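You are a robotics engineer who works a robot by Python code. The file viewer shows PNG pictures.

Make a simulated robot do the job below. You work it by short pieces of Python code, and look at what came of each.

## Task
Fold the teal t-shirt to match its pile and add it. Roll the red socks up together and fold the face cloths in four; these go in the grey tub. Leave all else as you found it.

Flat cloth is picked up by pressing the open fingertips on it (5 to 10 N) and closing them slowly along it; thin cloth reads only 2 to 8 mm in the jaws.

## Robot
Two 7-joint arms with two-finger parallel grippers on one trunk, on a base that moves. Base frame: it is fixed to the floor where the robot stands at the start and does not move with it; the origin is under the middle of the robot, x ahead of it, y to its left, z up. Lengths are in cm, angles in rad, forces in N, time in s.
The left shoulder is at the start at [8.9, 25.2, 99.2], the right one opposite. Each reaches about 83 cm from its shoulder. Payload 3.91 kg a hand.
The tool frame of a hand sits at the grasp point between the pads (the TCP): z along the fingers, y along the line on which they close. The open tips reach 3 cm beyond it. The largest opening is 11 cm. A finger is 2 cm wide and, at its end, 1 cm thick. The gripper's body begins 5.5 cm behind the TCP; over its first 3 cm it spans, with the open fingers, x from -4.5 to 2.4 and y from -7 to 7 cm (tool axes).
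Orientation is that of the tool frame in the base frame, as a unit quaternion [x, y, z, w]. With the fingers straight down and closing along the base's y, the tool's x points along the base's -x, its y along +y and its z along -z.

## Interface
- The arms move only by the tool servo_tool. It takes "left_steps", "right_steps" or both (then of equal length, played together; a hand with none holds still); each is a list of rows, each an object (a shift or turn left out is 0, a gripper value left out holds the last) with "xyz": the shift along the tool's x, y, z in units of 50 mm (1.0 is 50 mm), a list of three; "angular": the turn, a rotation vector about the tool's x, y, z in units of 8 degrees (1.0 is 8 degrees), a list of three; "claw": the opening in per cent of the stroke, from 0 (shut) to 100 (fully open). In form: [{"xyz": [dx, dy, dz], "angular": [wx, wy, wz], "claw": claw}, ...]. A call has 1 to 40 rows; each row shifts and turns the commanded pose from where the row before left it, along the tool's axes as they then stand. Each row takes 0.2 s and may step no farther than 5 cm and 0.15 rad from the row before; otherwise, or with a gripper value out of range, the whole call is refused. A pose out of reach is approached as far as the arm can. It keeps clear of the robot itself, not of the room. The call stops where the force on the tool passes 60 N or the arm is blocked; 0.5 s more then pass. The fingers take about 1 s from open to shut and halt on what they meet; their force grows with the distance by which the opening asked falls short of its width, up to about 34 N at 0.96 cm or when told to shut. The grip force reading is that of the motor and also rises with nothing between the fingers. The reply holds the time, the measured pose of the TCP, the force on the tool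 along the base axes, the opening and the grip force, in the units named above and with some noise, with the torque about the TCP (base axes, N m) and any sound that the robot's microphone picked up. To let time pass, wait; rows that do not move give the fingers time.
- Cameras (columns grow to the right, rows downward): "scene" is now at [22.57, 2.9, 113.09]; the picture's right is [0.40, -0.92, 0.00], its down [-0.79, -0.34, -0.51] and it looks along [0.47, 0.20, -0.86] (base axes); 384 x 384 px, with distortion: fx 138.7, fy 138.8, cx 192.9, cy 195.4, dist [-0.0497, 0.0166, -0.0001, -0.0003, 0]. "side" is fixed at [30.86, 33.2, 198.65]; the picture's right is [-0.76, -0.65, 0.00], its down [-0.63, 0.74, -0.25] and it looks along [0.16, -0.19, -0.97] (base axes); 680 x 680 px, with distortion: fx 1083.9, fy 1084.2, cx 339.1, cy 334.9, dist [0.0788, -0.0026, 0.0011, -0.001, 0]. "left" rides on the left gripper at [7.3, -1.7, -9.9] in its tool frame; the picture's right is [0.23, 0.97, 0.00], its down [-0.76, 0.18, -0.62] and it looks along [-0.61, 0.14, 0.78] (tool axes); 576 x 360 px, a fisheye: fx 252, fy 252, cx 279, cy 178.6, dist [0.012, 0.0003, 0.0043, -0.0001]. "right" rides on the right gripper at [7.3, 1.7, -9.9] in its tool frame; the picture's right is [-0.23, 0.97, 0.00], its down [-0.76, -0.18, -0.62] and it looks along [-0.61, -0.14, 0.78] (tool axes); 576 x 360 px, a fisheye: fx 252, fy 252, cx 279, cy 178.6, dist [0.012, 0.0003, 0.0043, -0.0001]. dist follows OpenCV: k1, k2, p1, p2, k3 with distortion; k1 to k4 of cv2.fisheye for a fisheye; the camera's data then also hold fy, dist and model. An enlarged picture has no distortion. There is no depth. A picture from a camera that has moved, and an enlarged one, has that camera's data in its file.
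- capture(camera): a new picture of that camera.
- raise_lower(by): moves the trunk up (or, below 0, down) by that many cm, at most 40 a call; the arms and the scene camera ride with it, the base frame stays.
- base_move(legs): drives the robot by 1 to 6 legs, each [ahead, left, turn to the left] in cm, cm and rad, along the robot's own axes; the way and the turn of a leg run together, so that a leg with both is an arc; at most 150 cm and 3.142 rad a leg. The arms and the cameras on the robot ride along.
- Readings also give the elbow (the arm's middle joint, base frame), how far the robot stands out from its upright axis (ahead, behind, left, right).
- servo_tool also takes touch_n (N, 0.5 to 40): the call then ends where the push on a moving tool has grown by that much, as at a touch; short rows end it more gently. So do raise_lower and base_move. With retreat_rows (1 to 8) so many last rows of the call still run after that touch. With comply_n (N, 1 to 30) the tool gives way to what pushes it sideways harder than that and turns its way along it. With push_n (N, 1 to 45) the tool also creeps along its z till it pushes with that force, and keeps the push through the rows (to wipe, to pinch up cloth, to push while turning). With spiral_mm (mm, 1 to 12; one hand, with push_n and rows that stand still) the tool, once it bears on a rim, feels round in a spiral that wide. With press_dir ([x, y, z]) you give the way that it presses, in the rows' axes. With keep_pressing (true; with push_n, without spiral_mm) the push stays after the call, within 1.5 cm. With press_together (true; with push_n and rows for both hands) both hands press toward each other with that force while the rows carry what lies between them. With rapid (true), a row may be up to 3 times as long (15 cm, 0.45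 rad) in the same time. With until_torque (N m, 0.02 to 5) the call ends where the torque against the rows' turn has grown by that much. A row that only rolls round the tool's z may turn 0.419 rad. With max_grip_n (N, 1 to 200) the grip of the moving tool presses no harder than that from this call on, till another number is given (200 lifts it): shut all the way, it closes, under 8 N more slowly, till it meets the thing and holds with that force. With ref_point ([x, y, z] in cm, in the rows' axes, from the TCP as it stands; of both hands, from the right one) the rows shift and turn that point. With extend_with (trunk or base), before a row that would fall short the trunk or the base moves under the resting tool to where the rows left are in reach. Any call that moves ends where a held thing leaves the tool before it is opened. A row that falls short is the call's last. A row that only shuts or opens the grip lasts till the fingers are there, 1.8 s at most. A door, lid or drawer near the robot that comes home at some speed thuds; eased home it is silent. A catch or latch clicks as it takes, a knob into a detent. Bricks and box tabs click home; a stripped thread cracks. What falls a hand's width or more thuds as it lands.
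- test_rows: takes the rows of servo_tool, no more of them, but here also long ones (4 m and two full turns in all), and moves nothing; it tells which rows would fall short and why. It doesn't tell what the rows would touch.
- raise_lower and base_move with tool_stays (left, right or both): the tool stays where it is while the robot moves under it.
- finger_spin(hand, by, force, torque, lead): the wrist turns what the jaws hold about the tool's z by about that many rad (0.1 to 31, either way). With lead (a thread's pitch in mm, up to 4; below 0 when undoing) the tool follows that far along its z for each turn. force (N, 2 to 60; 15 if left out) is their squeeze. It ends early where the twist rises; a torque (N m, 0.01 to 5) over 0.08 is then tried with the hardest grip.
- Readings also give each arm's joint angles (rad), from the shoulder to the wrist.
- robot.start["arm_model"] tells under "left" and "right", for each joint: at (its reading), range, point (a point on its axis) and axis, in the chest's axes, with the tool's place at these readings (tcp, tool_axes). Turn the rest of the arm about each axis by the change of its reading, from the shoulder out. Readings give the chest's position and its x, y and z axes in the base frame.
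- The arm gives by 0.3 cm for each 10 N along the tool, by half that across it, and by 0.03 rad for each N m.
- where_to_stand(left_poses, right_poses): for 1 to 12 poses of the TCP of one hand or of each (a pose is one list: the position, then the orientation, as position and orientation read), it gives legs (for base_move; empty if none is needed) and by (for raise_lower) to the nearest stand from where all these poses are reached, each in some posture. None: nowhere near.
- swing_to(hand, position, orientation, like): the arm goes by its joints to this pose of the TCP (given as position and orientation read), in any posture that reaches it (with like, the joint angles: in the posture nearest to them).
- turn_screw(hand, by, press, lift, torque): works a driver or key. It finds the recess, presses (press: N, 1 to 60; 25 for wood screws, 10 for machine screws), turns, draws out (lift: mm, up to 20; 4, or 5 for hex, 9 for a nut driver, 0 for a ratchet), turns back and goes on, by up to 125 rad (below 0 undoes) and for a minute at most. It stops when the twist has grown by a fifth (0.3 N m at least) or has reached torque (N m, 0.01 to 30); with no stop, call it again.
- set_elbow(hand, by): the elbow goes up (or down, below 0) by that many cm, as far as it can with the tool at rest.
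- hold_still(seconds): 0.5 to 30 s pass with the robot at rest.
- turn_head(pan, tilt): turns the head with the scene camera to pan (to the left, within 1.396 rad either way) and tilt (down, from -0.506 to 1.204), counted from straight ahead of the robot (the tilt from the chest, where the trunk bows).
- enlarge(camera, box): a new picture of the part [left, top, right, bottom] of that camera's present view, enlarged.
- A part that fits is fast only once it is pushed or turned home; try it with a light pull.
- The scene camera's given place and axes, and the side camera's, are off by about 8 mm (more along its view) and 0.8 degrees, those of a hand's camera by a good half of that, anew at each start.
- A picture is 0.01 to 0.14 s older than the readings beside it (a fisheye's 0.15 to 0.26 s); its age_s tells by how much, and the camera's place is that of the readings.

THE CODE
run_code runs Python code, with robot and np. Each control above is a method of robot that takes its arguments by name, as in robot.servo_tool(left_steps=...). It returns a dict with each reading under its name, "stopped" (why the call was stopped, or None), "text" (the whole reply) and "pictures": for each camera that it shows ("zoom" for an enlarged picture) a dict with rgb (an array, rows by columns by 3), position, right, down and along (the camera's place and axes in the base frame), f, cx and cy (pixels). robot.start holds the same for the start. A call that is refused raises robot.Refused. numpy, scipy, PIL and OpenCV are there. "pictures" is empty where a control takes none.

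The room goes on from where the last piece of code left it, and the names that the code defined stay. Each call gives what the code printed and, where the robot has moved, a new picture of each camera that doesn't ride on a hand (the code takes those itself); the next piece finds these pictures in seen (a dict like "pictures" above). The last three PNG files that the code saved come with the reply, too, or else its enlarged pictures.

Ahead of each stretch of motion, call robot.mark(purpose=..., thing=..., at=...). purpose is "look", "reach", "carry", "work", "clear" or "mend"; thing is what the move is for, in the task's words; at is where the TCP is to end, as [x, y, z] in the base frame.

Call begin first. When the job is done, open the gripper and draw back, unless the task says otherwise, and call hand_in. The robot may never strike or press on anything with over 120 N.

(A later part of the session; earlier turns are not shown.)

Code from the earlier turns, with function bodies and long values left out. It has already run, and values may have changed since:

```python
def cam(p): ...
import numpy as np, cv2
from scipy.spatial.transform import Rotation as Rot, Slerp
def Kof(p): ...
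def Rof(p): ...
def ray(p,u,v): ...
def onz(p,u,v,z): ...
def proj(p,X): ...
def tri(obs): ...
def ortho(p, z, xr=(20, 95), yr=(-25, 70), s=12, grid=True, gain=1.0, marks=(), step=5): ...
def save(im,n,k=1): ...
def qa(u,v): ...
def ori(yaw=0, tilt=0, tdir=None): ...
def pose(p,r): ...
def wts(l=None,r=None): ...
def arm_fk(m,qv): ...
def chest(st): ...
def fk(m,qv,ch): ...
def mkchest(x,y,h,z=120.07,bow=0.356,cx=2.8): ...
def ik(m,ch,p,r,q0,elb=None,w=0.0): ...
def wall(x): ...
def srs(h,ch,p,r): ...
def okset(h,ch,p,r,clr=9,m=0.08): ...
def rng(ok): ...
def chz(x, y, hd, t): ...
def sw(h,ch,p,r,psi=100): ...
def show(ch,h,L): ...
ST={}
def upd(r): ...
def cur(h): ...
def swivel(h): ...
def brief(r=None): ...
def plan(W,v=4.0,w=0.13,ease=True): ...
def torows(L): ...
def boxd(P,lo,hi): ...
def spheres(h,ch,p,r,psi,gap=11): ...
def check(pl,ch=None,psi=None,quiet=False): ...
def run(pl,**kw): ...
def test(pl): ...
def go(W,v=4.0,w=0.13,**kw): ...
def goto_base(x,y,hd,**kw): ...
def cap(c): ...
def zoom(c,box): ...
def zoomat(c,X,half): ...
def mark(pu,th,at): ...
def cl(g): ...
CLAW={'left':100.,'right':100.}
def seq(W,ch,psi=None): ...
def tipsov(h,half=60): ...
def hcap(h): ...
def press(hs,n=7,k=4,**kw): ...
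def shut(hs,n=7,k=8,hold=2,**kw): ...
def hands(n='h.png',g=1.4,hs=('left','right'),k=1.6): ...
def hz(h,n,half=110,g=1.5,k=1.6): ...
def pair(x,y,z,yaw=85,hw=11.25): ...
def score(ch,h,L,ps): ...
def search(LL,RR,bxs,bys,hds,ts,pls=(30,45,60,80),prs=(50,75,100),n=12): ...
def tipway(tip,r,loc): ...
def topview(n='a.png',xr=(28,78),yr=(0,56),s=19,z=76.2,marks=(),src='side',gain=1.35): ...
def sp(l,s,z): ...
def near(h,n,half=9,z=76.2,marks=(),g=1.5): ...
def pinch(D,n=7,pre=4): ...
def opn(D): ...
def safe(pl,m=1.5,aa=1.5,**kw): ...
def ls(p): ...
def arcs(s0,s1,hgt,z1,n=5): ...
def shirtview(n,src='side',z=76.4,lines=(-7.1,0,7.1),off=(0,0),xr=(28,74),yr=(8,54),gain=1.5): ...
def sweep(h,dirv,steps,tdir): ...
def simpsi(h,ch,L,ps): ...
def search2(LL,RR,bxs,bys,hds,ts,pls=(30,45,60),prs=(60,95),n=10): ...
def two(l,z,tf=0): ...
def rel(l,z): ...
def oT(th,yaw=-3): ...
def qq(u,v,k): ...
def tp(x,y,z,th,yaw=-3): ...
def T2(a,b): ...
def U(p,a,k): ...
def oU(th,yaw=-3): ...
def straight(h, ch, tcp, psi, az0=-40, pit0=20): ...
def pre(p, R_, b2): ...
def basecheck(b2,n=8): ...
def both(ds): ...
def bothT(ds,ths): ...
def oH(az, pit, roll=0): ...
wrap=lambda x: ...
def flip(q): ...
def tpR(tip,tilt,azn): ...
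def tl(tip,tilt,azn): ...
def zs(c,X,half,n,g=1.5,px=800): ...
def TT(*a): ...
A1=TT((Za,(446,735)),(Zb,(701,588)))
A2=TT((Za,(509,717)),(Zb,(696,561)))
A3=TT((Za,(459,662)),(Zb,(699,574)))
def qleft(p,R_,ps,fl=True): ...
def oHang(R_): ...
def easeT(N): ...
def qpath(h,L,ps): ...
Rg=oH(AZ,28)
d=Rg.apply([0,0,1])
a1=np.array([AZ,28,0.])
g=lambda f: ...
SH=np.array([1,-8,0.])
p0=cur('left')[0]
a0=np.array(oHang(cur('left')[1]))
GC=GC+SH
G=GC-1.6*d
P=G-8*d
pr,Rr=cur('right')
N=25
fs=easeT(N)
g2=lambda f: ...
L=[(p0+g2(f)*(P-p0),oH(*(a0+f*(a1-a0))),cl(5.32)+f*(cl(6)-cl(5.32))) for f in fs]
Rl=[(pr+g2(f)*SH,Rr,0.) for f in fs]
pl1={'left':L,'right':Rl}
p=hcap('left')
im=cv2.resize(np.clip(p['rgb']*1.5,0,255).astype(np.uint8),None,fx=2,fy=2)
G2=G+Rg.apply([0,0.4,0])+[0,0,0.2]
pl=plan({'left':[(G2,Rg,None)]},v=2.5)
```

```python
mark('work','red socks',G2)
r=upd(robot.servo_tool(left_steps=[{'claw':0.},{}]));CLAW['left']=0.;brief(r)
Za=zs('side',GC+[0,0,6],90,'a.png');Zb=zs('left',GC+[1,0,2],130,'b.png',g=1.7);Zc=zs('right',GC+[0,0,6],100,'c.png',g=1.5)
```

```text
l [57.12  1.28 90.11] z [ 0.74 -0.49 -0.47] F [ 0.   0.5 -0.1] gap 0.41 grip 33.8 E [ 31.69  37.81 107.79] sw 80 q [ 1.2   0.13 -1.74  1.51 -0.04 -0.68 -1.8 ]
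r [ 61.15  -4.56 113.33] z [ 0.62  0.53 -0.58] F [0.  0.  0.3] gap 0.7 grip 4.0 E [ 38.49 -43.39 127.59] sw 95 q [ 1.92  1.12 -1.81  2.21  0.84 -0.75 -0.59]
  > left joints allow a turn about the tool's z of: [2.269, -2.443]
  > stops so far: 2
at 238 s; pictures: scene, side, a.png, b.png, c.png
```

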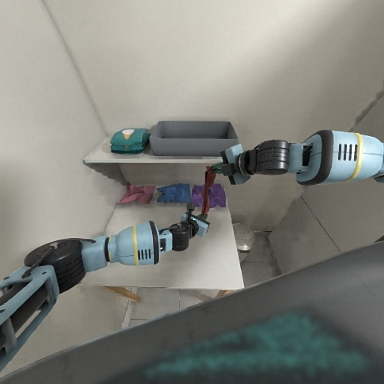

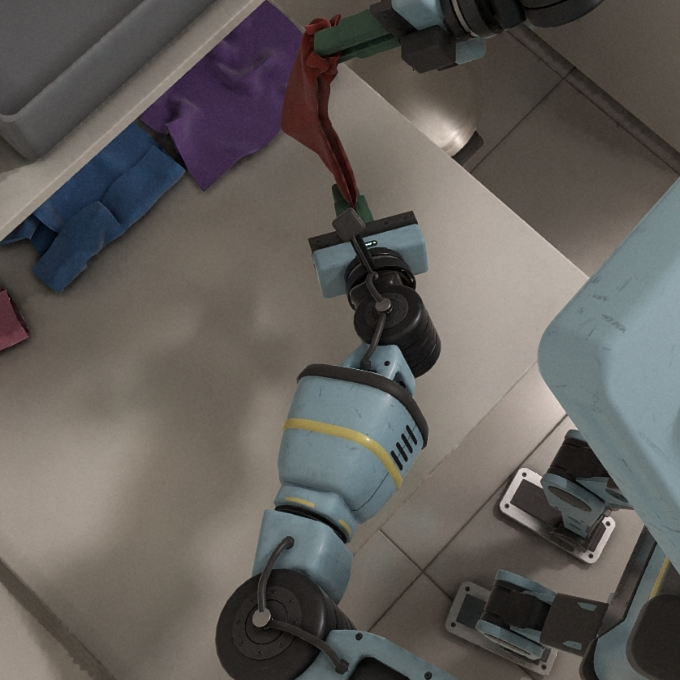

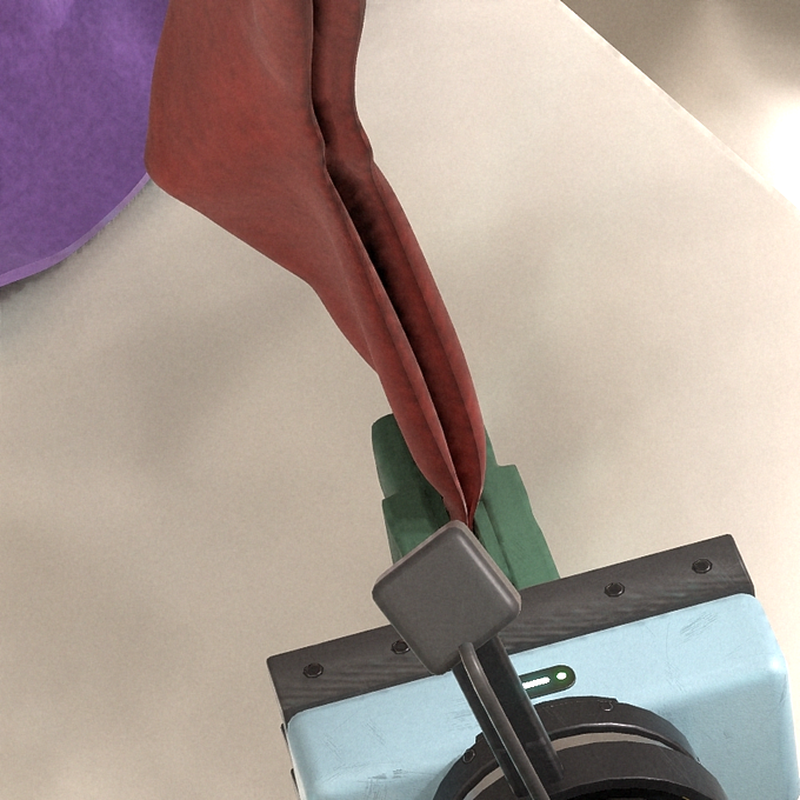

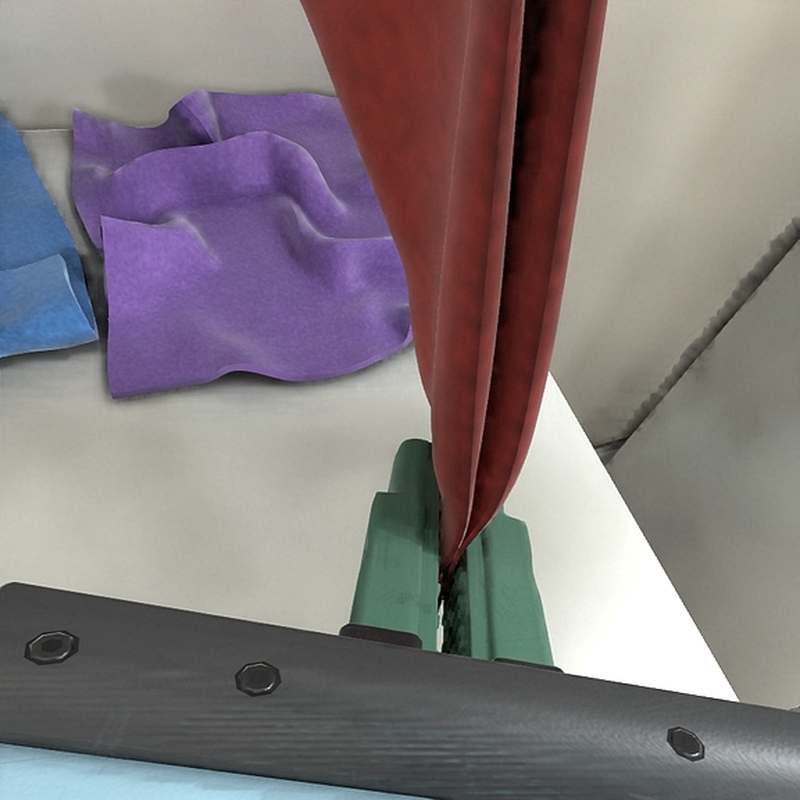

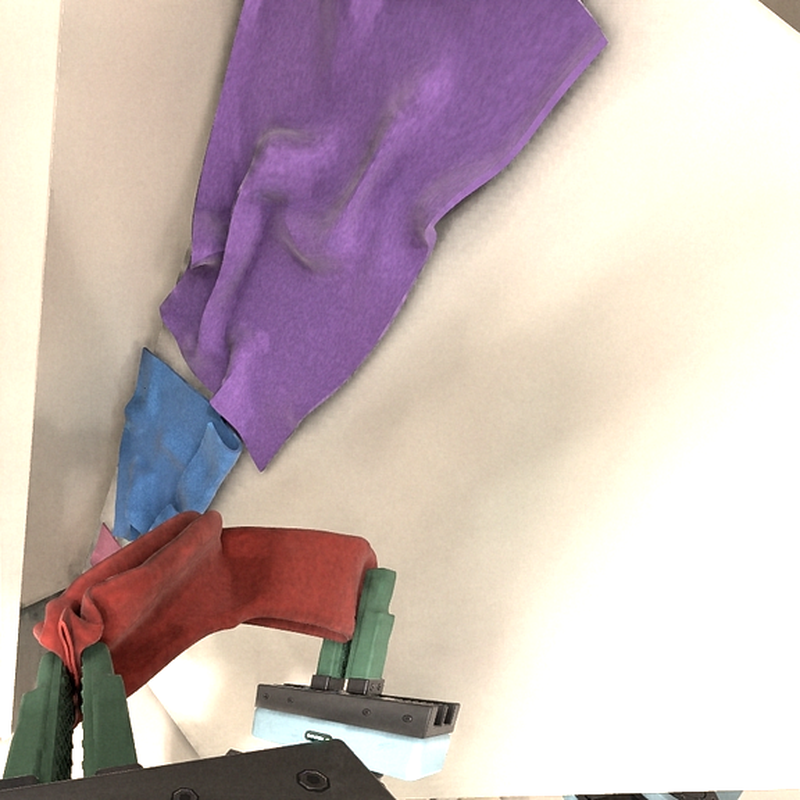

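```python
def string_end(alpha,Ltot,b=1.7):
    # end of a taut strip wound by alpha (deg) round the closed fingers; tool x,y ; also free length
    cs=[(1,0.2),(1,b),(-1,b),(-1,-b),(1,-b),(1,b),(-1,b),(-1,-b)]
    k=int(max(alpha,0)//90);s=sum(np.linalg.norm(np.subtract(cs[i+1],cs[i])) for i in range(k))
    rho=lambda a:np.interp(a,[0,60,230,300,350,420,600],[0.1,0.45,0.45,0.6,0.7,1.2,1.3])
    A=np.linspace(0,alpha,60);s+=np.trapezoid(rho(A),np.radians(A));a=np.radians(alpha)
    u=np.array([np.cos(a),np.sin(a)]);n=np.array([np.sin(a),-np.cos(a)])
    return np.array(cs[k])+rho(alpha)*n+(Ltot-s)*u,Ltot-s
def windpose(roll,phi,az,pit,zq,gam,Ltot,Gp):
    F=oH(az,pit);RL=F*Rot.from_euler('z',-roll,degrees=True)
    e,free=string_end(roll+phi,Ltot);tip=Gp+RL.apply([e[0],e[1],zq])
    g_=np.radians(gam);zR=-np.array([np.cos(g_),np.sin(g_),0]);xR=np.array([0,0,1.])
    RR=F*Rot.from_matrix(np.stack([xR,np.cross(zR,xR),zR],1))
    return (Gp,RL,0.),(tip-RR.apply([0,0,2.8]),RR,0.),free
def wind(K,n,blend=True):
    # K: two key rows (roll,phi,az,pit,zq,gam,Ltot,Gx,Gy,Gz)
    K=np.array(K,float);Ls=[];Rs=[]
    for f in easeT(n):
        k=K[0]+f*(K[1]-K[0]);l,r_,free=windpose(*k[:7],k[7:]);Ls.append(l);Rs.append(r_)
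    out={}
    for h,L in(('left',Ls),('right',Rs)):
        p,R_=cur(h);dp=p-L[0][0];dR=(R_*L[0][1].inv()).as_rotvec();fs=easeT(n)
        out[h]=[(a+dp*(1-f),Rot.from_rotvec(dR*(1-f))*b,c) for (a,b,c),f in zip(L,fs)]
        print(h,'start off',dp.round(1),np.degrees(np.linalg.norm(dR)).round(0),'max step',round(max((x[1].inv()*y[1]).magnitude() for x,y in zip(out[h][:-1],out[h][1:])),3))
    print('free',round(free,1));return out
G2=cur('left')[0].copy()
tipR=cur('right')[0]+cur('right')[1].apply([0,0,2.8]);print(Rg.inv().apply(tipR-G2))
K0=[0,1,-33,28,-3.5,55,21.4,*G2];K1=[130,12,-46,20,0.0,55,21.9,*(G2+[0,1,0])]
plA=wind([K0,K1],17);print(qpath('left',plA['left'],70)[[0,8,17]].round(2),qpath('right',plA['right'],95)[[0,8,17]].round(2));print(safe(plA))
K2=[265,45,-60,20,0.7,52,21.9,*(G2+[1,2,0])];K3=[360,95,-68,20,1.2,50,21.9,*(G2+[2,3,0])]
for K in(K2,K3):
    l,r_,free=windpose(*K[:7],np.array(K[7:]));print(free,r_[0])
    for ps in(40,60): print('  L',ps,qleft(l[0],l[1],ps,False))
    print('  R',srs('right',chest(ST),r_[0],r_[1])[0][19])
```

```text
[22.46  0.51 -3.78]
left start off [0. 0. 0.] 1.0 max step 0.138
right start off [-1.3  0.9  0.4] 32.0 max step 0.022
free 19.5
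[[  1.11   0.14  -1.62   1.51  -0.01  -0.67  -1.97  30.08  37.74 105.52]
 [  1.09   0.19  -1.6    1.5   -0.06  -0.5   -0.94  29.28  39.05 105.05]
 [  1.06   0.22  -1.57   1.46  -0.1   -0.3    0.23  28.48  40.12 104.6 ]] [[  1.88   1.12  -1.77   2.21   0.85  -0.76  -0.61  38.56 -43.4  127.07]
 [  1.85   1.19  -1.78   2.19   0.99  -0.6   -0.67  36.91 -44.91 126.38]
 [  1.74   1.24  -1.74   2.16   1.19  -0.46  -0.8   35.69 -45.9  124.83]]
left rows 17 margin (np.float64(0.53), 0, array([ 1.22,  0.13, -1.76,  1.51, -0.04, -0.67, -1.77])) out of reach [] {}
right rows 17 margin (np.float64(0.3), 0, array([ 1.88,  1.12, -1.77,  2.21,  0.85, -0.76, -0.61])) out of reach [] {}
arm-arm (np.float64(14.0), 'cam', 'body', 0)
True
12.629225166616617 [ 52.12  -6.03 101.97]
  L 40 (array([ 0.78,  0.13, -1.01,  1.31,  1.37, -0.52,  0.63]), array([23.98, 36.38, 98.91]))
  L 60 (array([ 0.98,  0.21, -1.32,  1.31,  1.59, -0.3 ,  0.68]), array([ 27.23,  39.52, 102.79]))
  R [ 1.36  1.25 -1.65  2.42  0.32 -0.73 -0.02]
4.869164569347792 [51.84 -1.2  93.07]
  L 40 (array([ 0.84,  0.1 , -0.96,  1.17,  1.64, -0.69,  1.97]), array([ 25.68,  35.8 , 100.12]))
  L 60 (array([ 1.01,  0.18, -1.28,  1.17,  2.  , -0.49,  1.88]), array([ 28.3 ,  38.74, 103.6 ]))
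  R [ 1.29  0.95 -1.84  2.25 -0.03 -0.94  0.35]
at 238 s; pictures: scene, side
```

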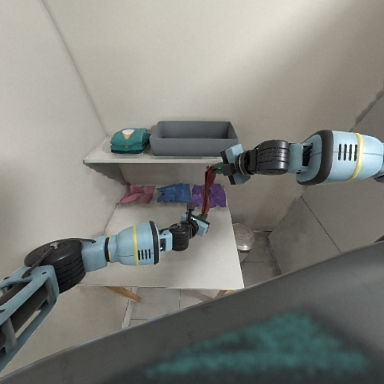

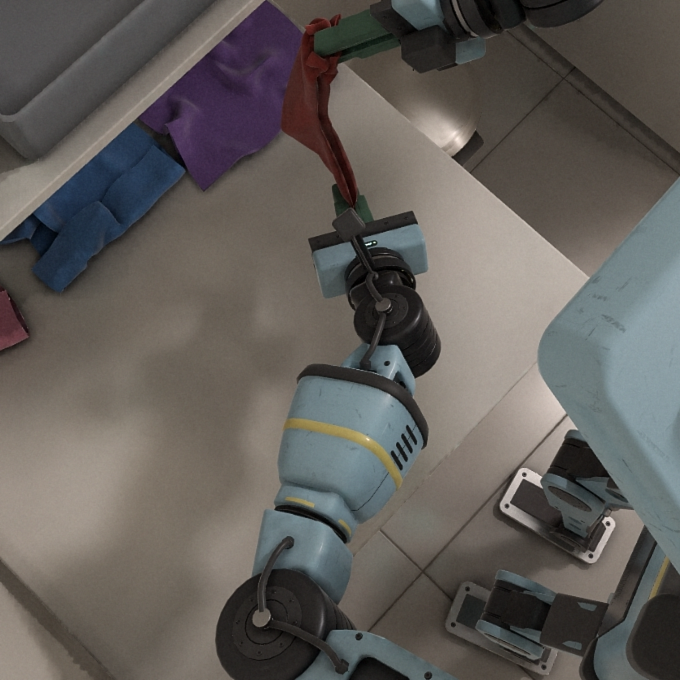

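```python
mark('work','red socks',plA['left'][-1][0]); run(plA)
def look3(X,hs=(80,130,90)):
    global Za,Zb,Zc
    Za=zs('side',X+[0,0,4],hs[0],'a.png');Zb=zs('left',X,hs[1],'b.png',g=1.7);Zc=zs('right',X+[0,0,3],hs[2],'c.png',g=1.5)
look3(cur('left')[0]+cur('left')[1].apply([0,0,1.5]))
```

```text
l [57.09  2.27 90.08] z [ 0.66 -0.67 -0.34] F [ 0.   0.5 -0.2] gap 0.41 grip 34.1 E [21.99 36.01 97.6 ] sw 40 q [ 0.71  0.14 -1.08  1.46  0.54 -0.41 -0.88]
r [ 59.33  -5.78 110.2 ] z [ 0.45  0.71 -0.54] F [-0.1  0.3  0.5] gap 0.7 grip 4.1 E [ 35.88 -45.72 126.01] sw 100 q [ 1.85  1.23 -1.87  2.16  1.19 -0.42 -0.79]
  > left joints allow a turn about the tool's z of: [4.712, -1.222]
  > right joints allow a turn about the tool's z of: [3.84, -2.793]
  > stops so far: 2
at 242 s; pictures: scene, side, a.png, b.png, c.png
```

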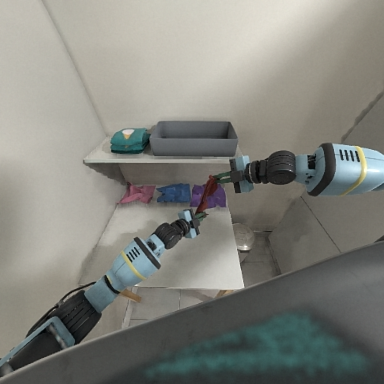

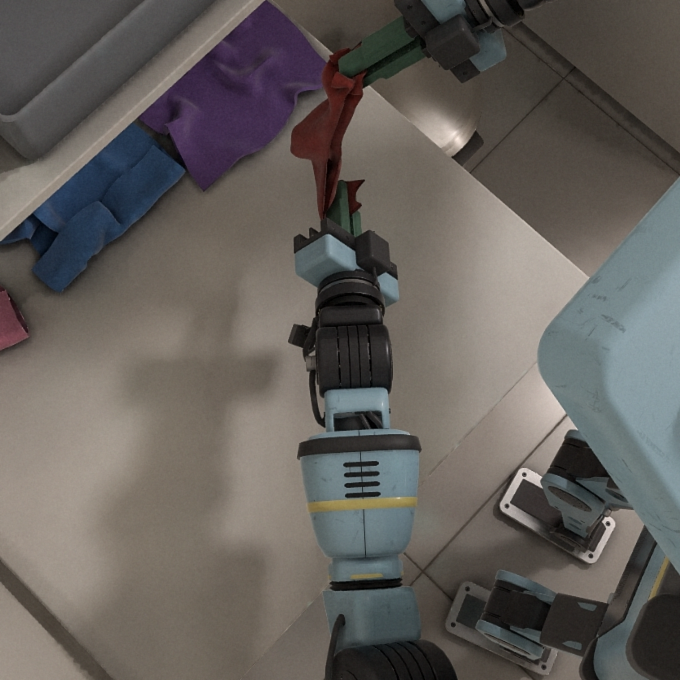

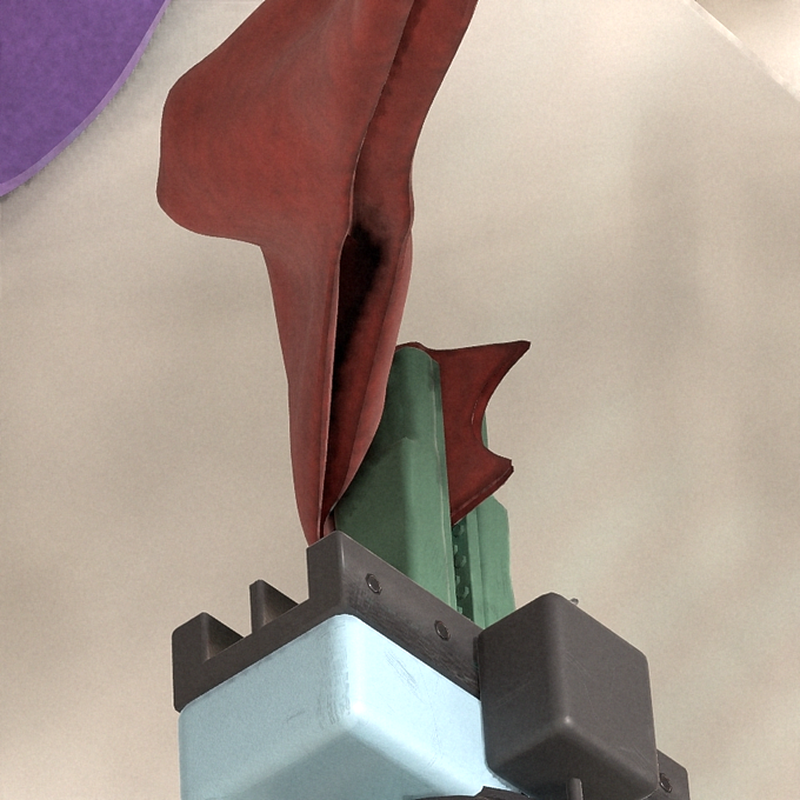

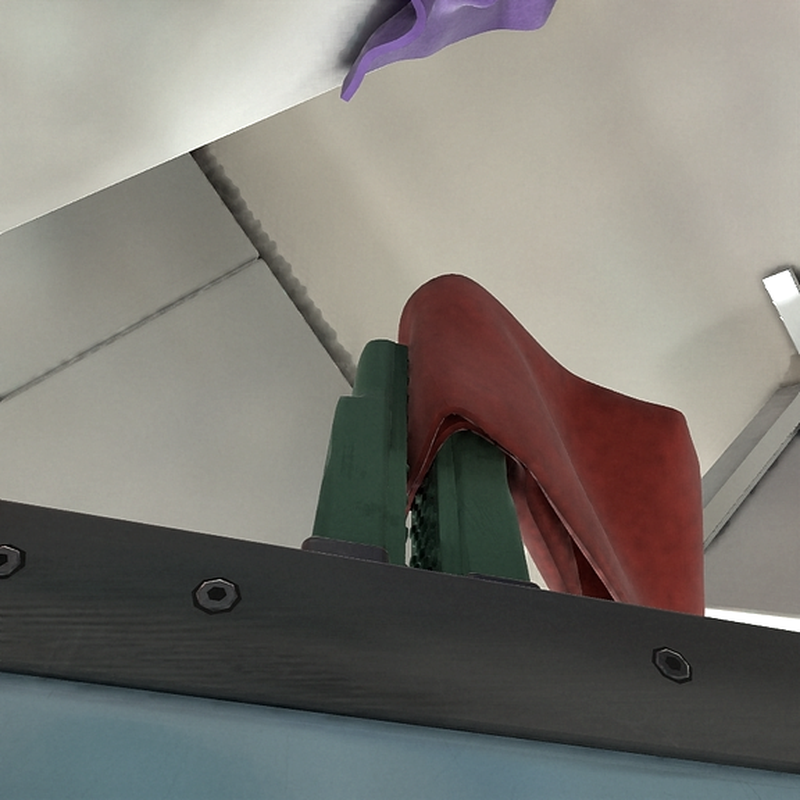

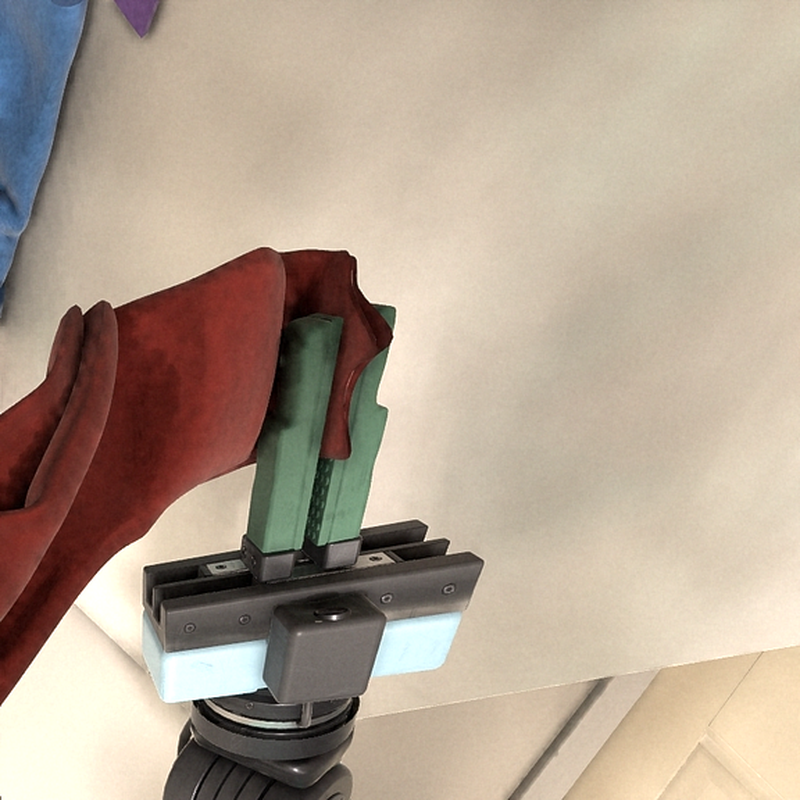

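```python
K2=[265,45,-58,20,1.5,52,22.7,*(G2+[1,2,0])]
plB=wind([K1,K2],18)
if safe(plB):
    mark('work','red socks',plB['left'][-1][0]); run(plB)
look3(cur('left')[0]+cur('left')[1].apply([0,0,1.5]),(80,130,110))
```

```text
left start off [-0. -0. -0.] 0.0 max step 0.135
right start off [ 0.  0. -0.] 0.0 max step 0.012
free 13.4
left rows 18 margin (np.float64(0.54), 18, array([ 0.77,  0.13, -1.02,  1.33,  1.3 , -0.49,  0.7 ])) out of reach [] {}
right rows 18 margin (np.float64(0.11), 17, array([ 1.6 ,  1.3 , -1.89,  2.4 ,  0.34, -0.61, -0.03])) out of reach [] {}
arm-arm (np.float64(15.3), 'cam', 'body', 18)
l [58.1   3.31 90.  ] z [ 0.5  -0.8  -0.34] F [-0.2  0.2 -0.1] gap 0.41 grip 34.1 E [19.02 27.2  95.38] sw 5 q [ 0.52 -0.14 -0.5   1.33  1.02 -0.85  0.43]
r [ 52.41  -7.29 102.3 ] z [ 0.56  0.6  -0.57] F [0.2 0.5 0.2] gap 0.7 grip 3.6 E [ 33.6  -47.22 121.71] sw 100 q [ 1.48  1.3  -1.78  2.4   0.34 -0.63 -0.05]
  > left joints allow a turn about the tool's z of: [3.84, 0.0]
  > right joints allow a turn about the tool's z of: [4.712, -3.491]
  > stops so far: 2
at 246 s; pictures: scene, side, a.png, b.png, c.png
```

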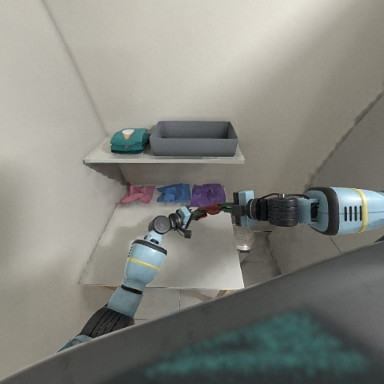

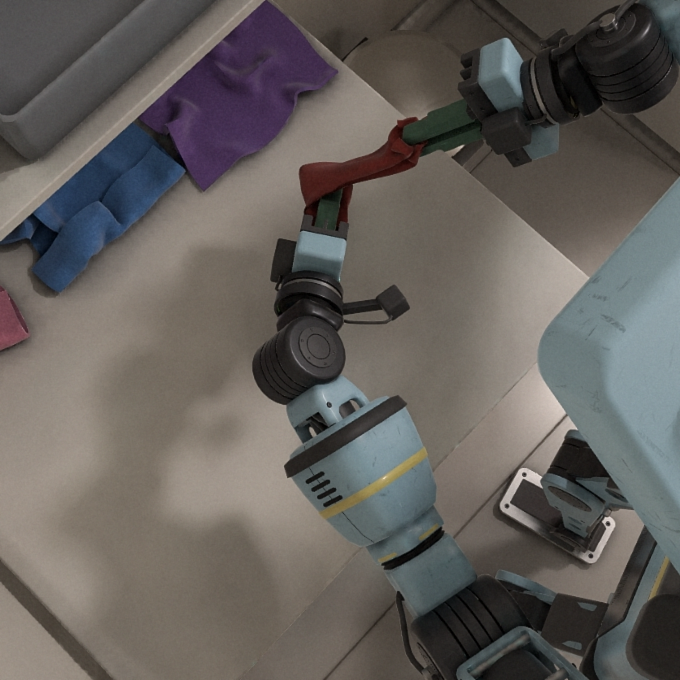

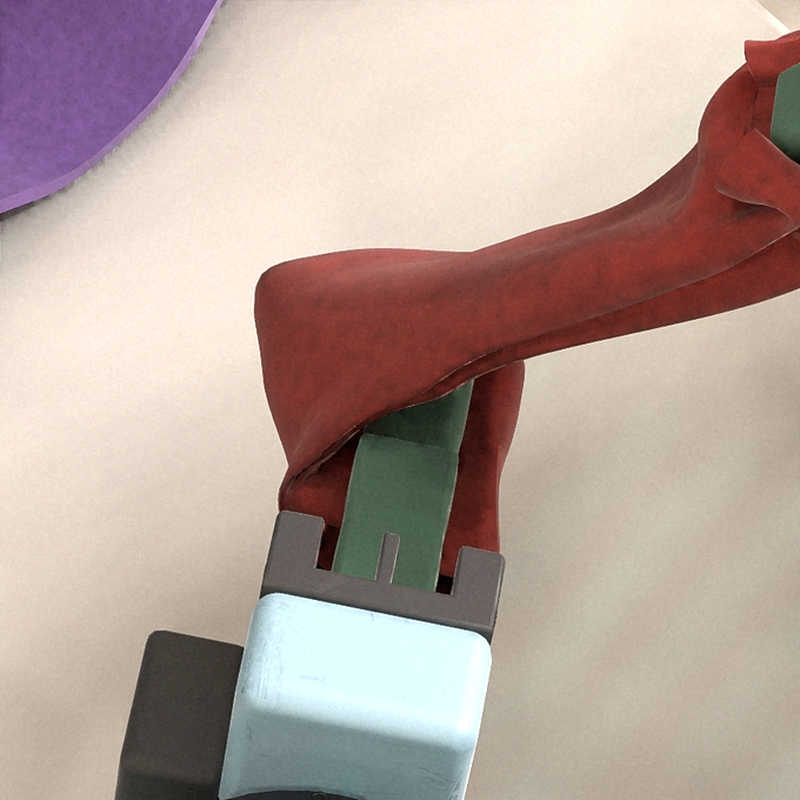

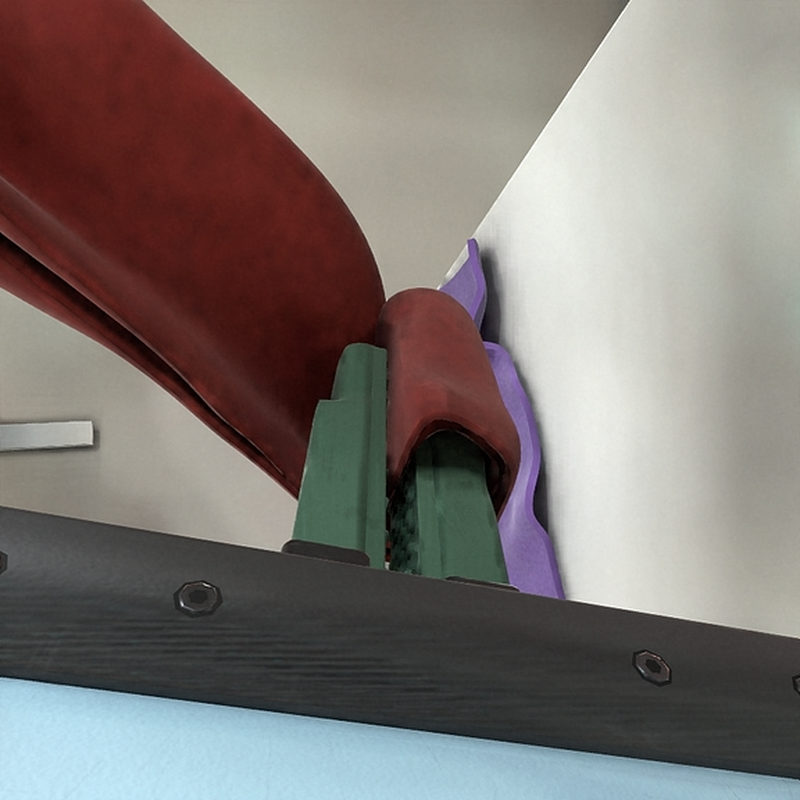

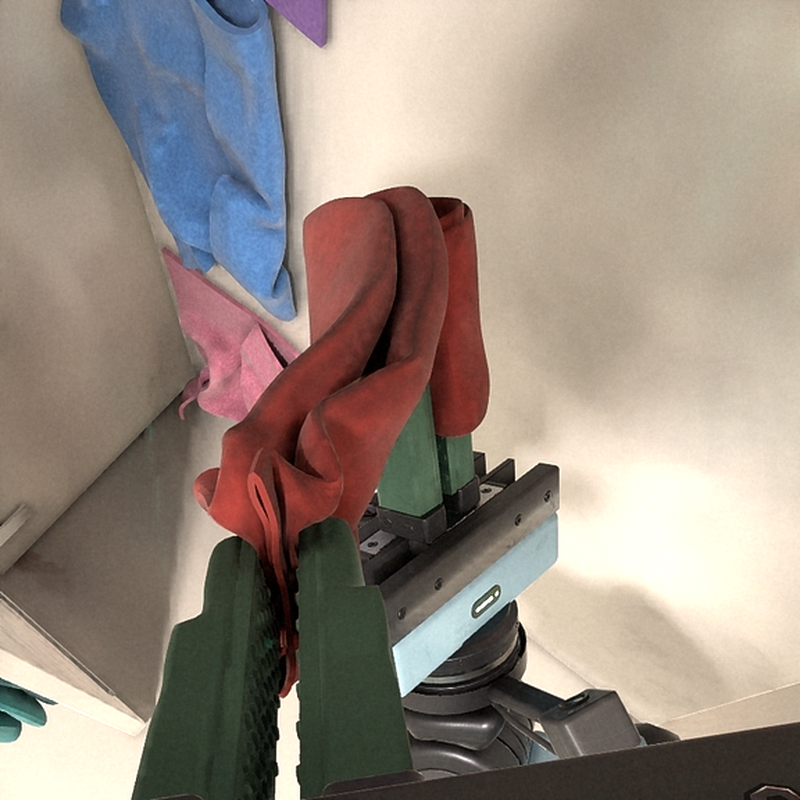

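```python
r=upd(robot.set_elbow(hand='left',by=7)); brief(r)
K3=[350,70,-66,20,1.0,50,23.5,*(G2+[2.5,3.5,0])]
plC=wind([K2,K3],13)
if safe(plC):
    mark('work','red socks',plC['left'][-1][0]); run(plC)
look3(cur('left')[0]+cur('left')[1].apply([0,0,1.5]),(70,130,130))
```

```text
l [58.13  3.36 90.08] z [ 0.5  -0.8  -0.34] F [0.  0.1 0. ] gap 0.41 grip 34.2 E [ 26.49  39.31 102.1 ] sw 55 q [ 0.94  0.21 -1.29  1.33  1.46 -0.29  0.78]
r [ 52.45  -7.3  102.2 ] z [ 0.56  0.6  -0.57] F [0.  0.1 0.3] gap 0.7 grip 3.6 E [ 33.57 -47.09 121.72] sw 100 q [ 1.48  1.3  -1.78  2.4   0.34 -0.63 -0.05]
  > stops so far: 2
left start off [ 0.   0.1 -0. ] 0.0 max step 0.12
right start off [-0.  0. -0.] 0.0 max step 0.011
free 10.6
left rows 13 margin (np.float64(0.57), 12, array([ 0.96,  0.17, -1.2 ,  1.18,  1.86, -0.5 ,  1.72])) out of reach [] {}
right rows 13 margin (np.float64(0.11), 5, array([ 1.52,  1.21, -1.9 ,  2.4 ,  0.17, -0.73,  0.15])) out of reach [] {}
arm-arm (np.float64(12.8), 'cam', 'body', 9)
l [59.61  4.7  90.06] z [ 0.39 -0.86 -0.34] F [-0.1  0.3 -0.2] gap 0.38 grip 34.1 E [ 27.29  38.2  102.4 ] sw 55 q [ 0.95  0.17 -1.18  1.18  1.84 -0.51  1.79]
r [51.71 -2.71 97.18] z [ 0.61  0.51 -0.61] F [0.2 0.2 0.4] gap 0.7 grip 3.7 E [ 38.69 -41.99 117.3 ] sw 95 q [ 1.35  1.05 -1.77  2.35  0.12 -0.91  0.22]
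  > left joints allow a turn about the tool's z of: [4.712, -1.745]
  > right joints allow a turn about the tool's z of: [4.538, -3.84]
  > stops so far: 2
at 255 s; pictures: scene, side, a.png, b.png, c.png
```

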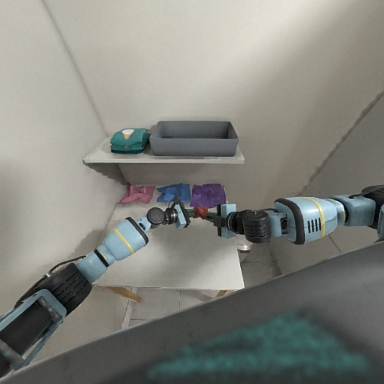

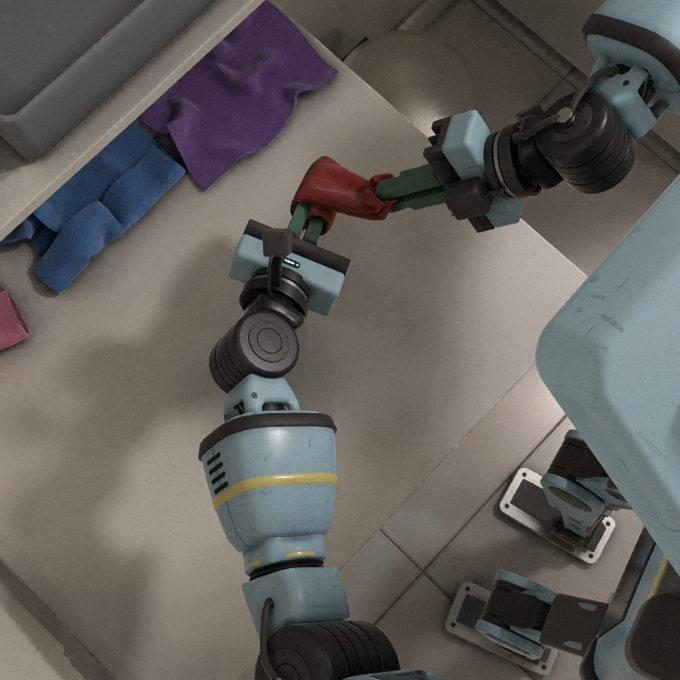

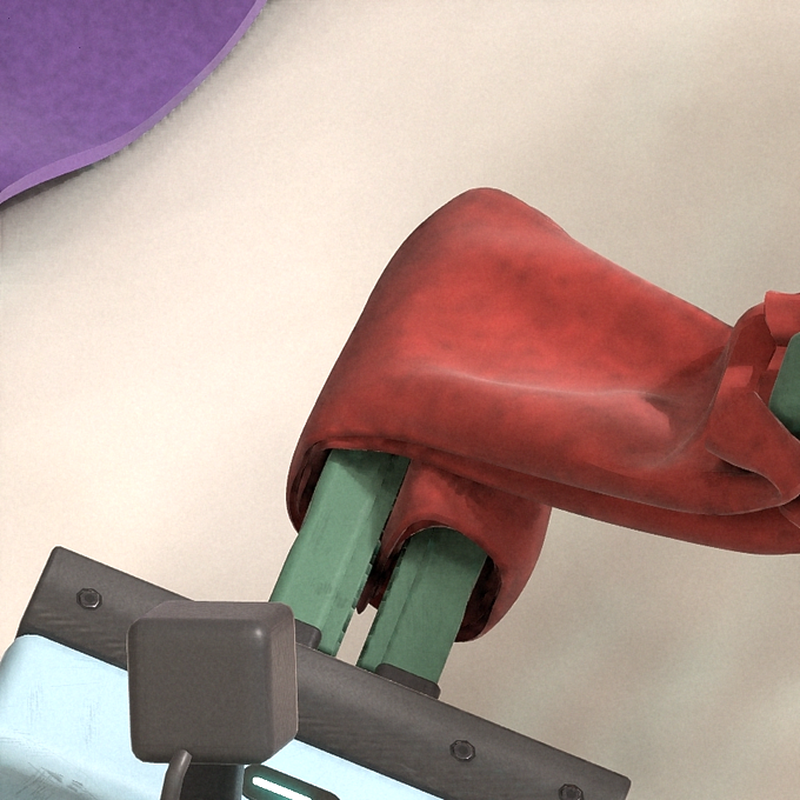

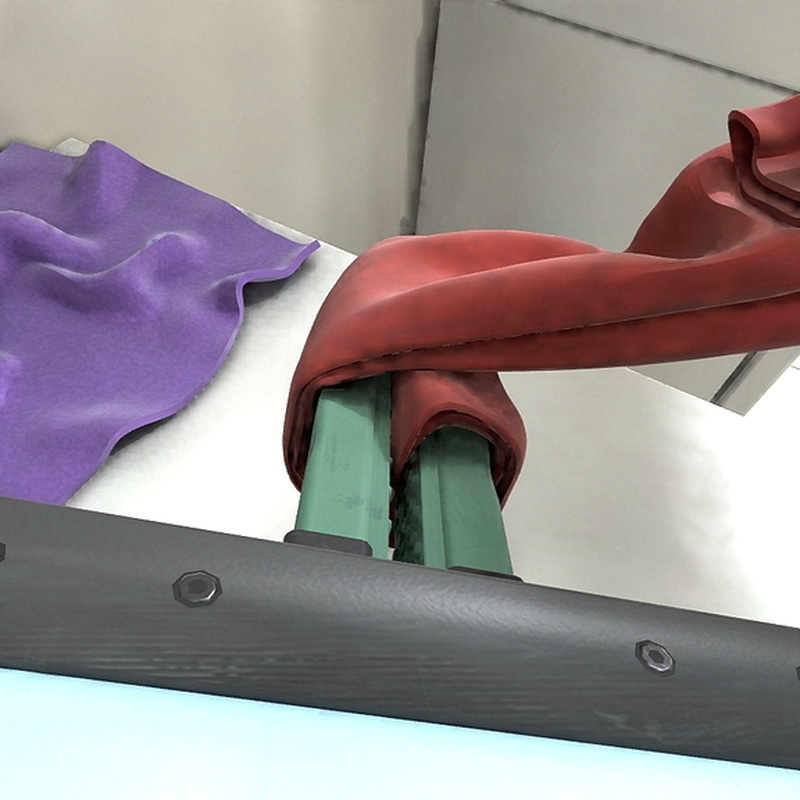

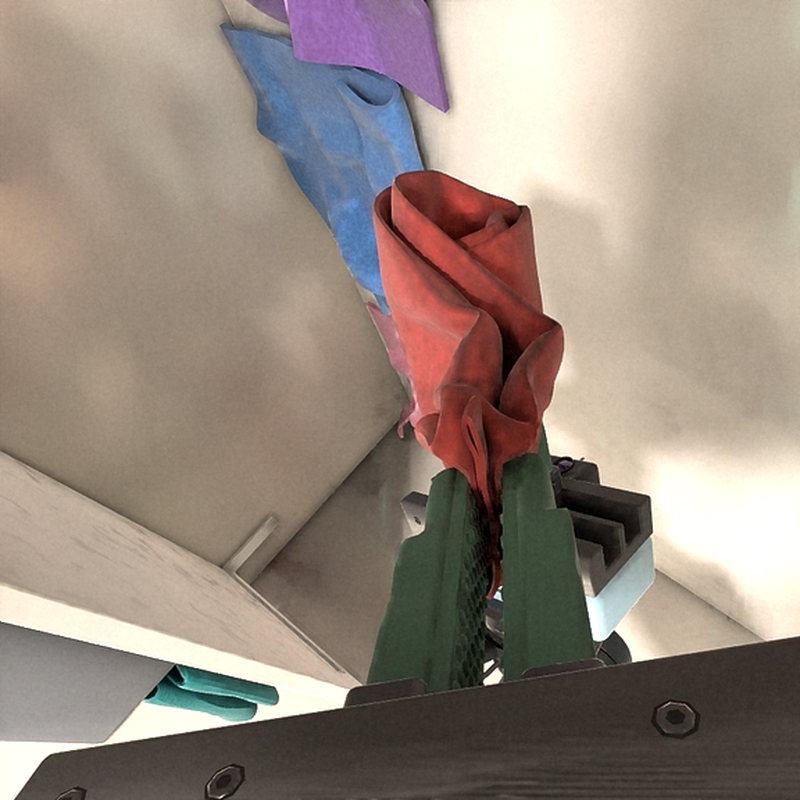

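```python
G3=G2+[2.5,3.5,0]
for roll in(450,480,500):
  for az,pit in((-66,20),(-72,12),(-72,6),(-66,6),(-62,10)):
    l,r_,free=windpose(roll,80,az,pit,0.3,50,23.8,G3+[0,0,.5])
    s=''
    for ps in(25,40,55):
        q,E=qleft(l[0],l[1],ps,False);s+=' | ps%d q2 %.2f q5..7 %s'%(ps,q[1],np.array([q[4]%(2*np.pi),q[5],(q[6]+1)%(2*np.pi)-1]).round(2))
    print(roll,az,pit,round(free,1),s)
```

```text
450 -66 20 5.1  | ps25 q2 0.02 q5..7 [ 1.4  -0.81  3.58] | ps40 q2 0.11 q5..7 [ 1.6  -0.66  3.59] | ps55 q2 0.18 q5..7 [ 1.85 -0.51  3.55]
450 -72 12 5.1  | ps25 q2 -0.01 q5..7 [ 1.72 -0.89  3.24] | ps40 q2 0.07 q5..7 [ 1.97 -0.77  3.19] | ps55 q2 0.13 q5..7 [ 2.28 -0.65  3.08]
450 -72 6 5.1  | ps25 q2 -0.02 q5..7 [ 1.9  -0.9   3.07] | ps40 q2 0.06 q5..7 [ 2.18 -0.79  3.  ] | ps55 q2 0.11 q5..7 [ 2.5  -0.7   2.87]
450 -66 6 5.1  | ps25 q2 0.01 q5..7 [ 1.86 -0.76  3.14] | ps40 q2 0.09 q5..7 [ 2.15 -0.64  3.04] | ps55 q2 0.15 q5..7 [ 2.52 -0.54  2.87]
450 -62 10 5.1  | ps25 q2 0.03 q5..7 [ 1.67 -0.67  3.34] | ps40 q2 0.12 q5..7 [ 1.94 -0.52  3.27] | ps55 q2 0.18 q5..7 [ 2.31 -0.4   3.1 ]
480 -66 20 2.5  | ps25 q2 0.02 q5..7 [ 1.4  -0.81  4.1 ] | ps40 q2 0.11 q5..7 [ 1.6  -0.66  4.12] | ps55 q2 0.18 q5..7 [ 1.85 -0.51  4.08]
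480 -72 12 2.5  | ps25 q2 -0.01 q5..7 [ 1.72 -0.89  3.77] | ps40 q2 0.07 q5..7 [ 1.97 -0.77  3.72] | ps55 q2 0.13 q5..7 [ 2.28 -0.65  3.61]
480 -72 6 2.5  | ps25 q2 -0.02 q5..7 [ 1.9 -0.9  3.6] | ps40 q2 0.06 q5..7 [ 2.18 -0.79  3.52] | ps55 q2 0.11 q5..7 [ 2.5  -0.7   3.39]
480 -66 6 2.5  | ps25 q2 0.01 q5..7 [ 1.86 -0.76  3.66] | ps40 q2 0.09 q5..7 [ 2.15 -0.64  3.57] | ps55 q2 0.15 q5..7 [ 2.52 -0.54  3.4 ]
480 -62 10 2.5  | ps25 q2 0.03 q5..7 [ 1.67 -0.67  3.86] | ps40 q2 0.12 q5..7 [ 1.94 -0.52  3.8 ] | ps55 q2 0.18 q5..7 [ 2.31 -0.4   3.62]
500 -66 20 2.0  | ps25 q2 0.02 q5..7 [ 1.4  -0.81  4.45] | ps40 q2 0.11 q5..7 [ 1.6  -0.66  4.47] | ps55 q2 0.18 q5..7 [ 1.85 -0.51  4.43]
500 -72 12 2.0  | ps25 q2 -0.01 q5..7 [ 1.72 -0.89  4.11] | ps40 q2 0.07 q5..7 [ 1.97 -0.77  4.07] | ps55 q2 0.13 q5..7 [ 2.28 -0.65  3.96]
500 -72 6 2.0  | ps25 q2 -0.02 q5..7 [ 1.9  -0.9   3.94] | ps40 q2 0.06 q5..7 [ 2.18 -0.79  3.87] | ps55 q2 0.11 q5..7 [ 2.5  -0.7   3.74]
500 -66 6 2.0  | ps25 q2 0.01 q5..7 [ 1.86 -0.76  4.01] | ps40 q2 0.09 q5..7 [ 2.15 -0.64  3.92] | ps55 q2 0.15 q5..7 [ 2.52 -0.54  3.74]
500 -62 10 2.0  | ps25 q2 0.03 q5..7 [ 1.67 -0.67  4.21] | ps40 q2 0.12 q5..7 [ 1.94 -0.52  4.15] | ps55 q2 0.18 q5..7 [ 2.31 -0.4   3.97]
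at 255 s; pictures: none, as the robot has not moved
```

```python
K4=[438,100,-68,7,1.1,55,24.1,*(G3+[0.5,0.5,0.5])]
plD=wind([K3,K4],14)
print(qpath('left',plD['left'],55)[[0,7,14]].round(2))
if safe(plD):
    mark('work','red socks',plD['left'][-1][0]); run(plD)
look3(cur('left')[0]+cur('left')[1].apply([0,0,1.5]),(70,130,130))
```

```text
left start off [-0.  -0.1 -0. ] 0.0 max step 0.119
right start off [-0.1 -0.   0. ] 0.0 max step 0.019
free 5.3
[[  0.96   0.17  -1.2    1.18   1.86  -0.5    1.78  27.46  38.29 102.59]
 [  0.95   0.16  -1.19   1.11   2.19  -0.53   2.22  27.29  37.93 102.29]
 [  0.94   0.14  -1.19   1.01   2.48  -0.6    2.7   27.36  37.17 102.11]]
left rows 14 margin (np.float64(0.3), 14, array([ 0.94,  0.14, -1.19,  1.01,  2.48, -0.6 ,  2.7 ])) out of reach [] {}
right rows 14 margin (np.float64(0.16), 0, array([ 1.36,  1.05, -1.79,  2.35,  0.11, -0.91,  0.23])) out of reach [] {}
arm-arm (np.float64(8.3), 'body', 'body', 14)
l [60.07  5.29 90.63] z [ 0.37 -0.92 -0.12] F [-0.1  0.7 -1.1] gap 0.38 grip 33.3 E [ 26.6   36.38 101.2 ] sw 50 q [ 0.89  0.12 -1.08  1.01  2.33 -0.64  2.77]
r [54.16  1.21 94.29] z [ 0.74  0.37 -0.56] F [0.2 0.1 1.1] gap 0.7 grip 4.6 E [ 42.43 -35.4  113.59] sw 90 q [ 1.28  0.8  -1.79  2.2  -0.02 -1.2   0.17]
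  > left joints allow a turn about the tool's z of: [5.934, -0.524]
  > right joints allow a turn about the tool's z of: [4.363, -3.84]
  > stops so far: 2
at 258 s; pictures: scene, side, a.png, b.png, c.png
```

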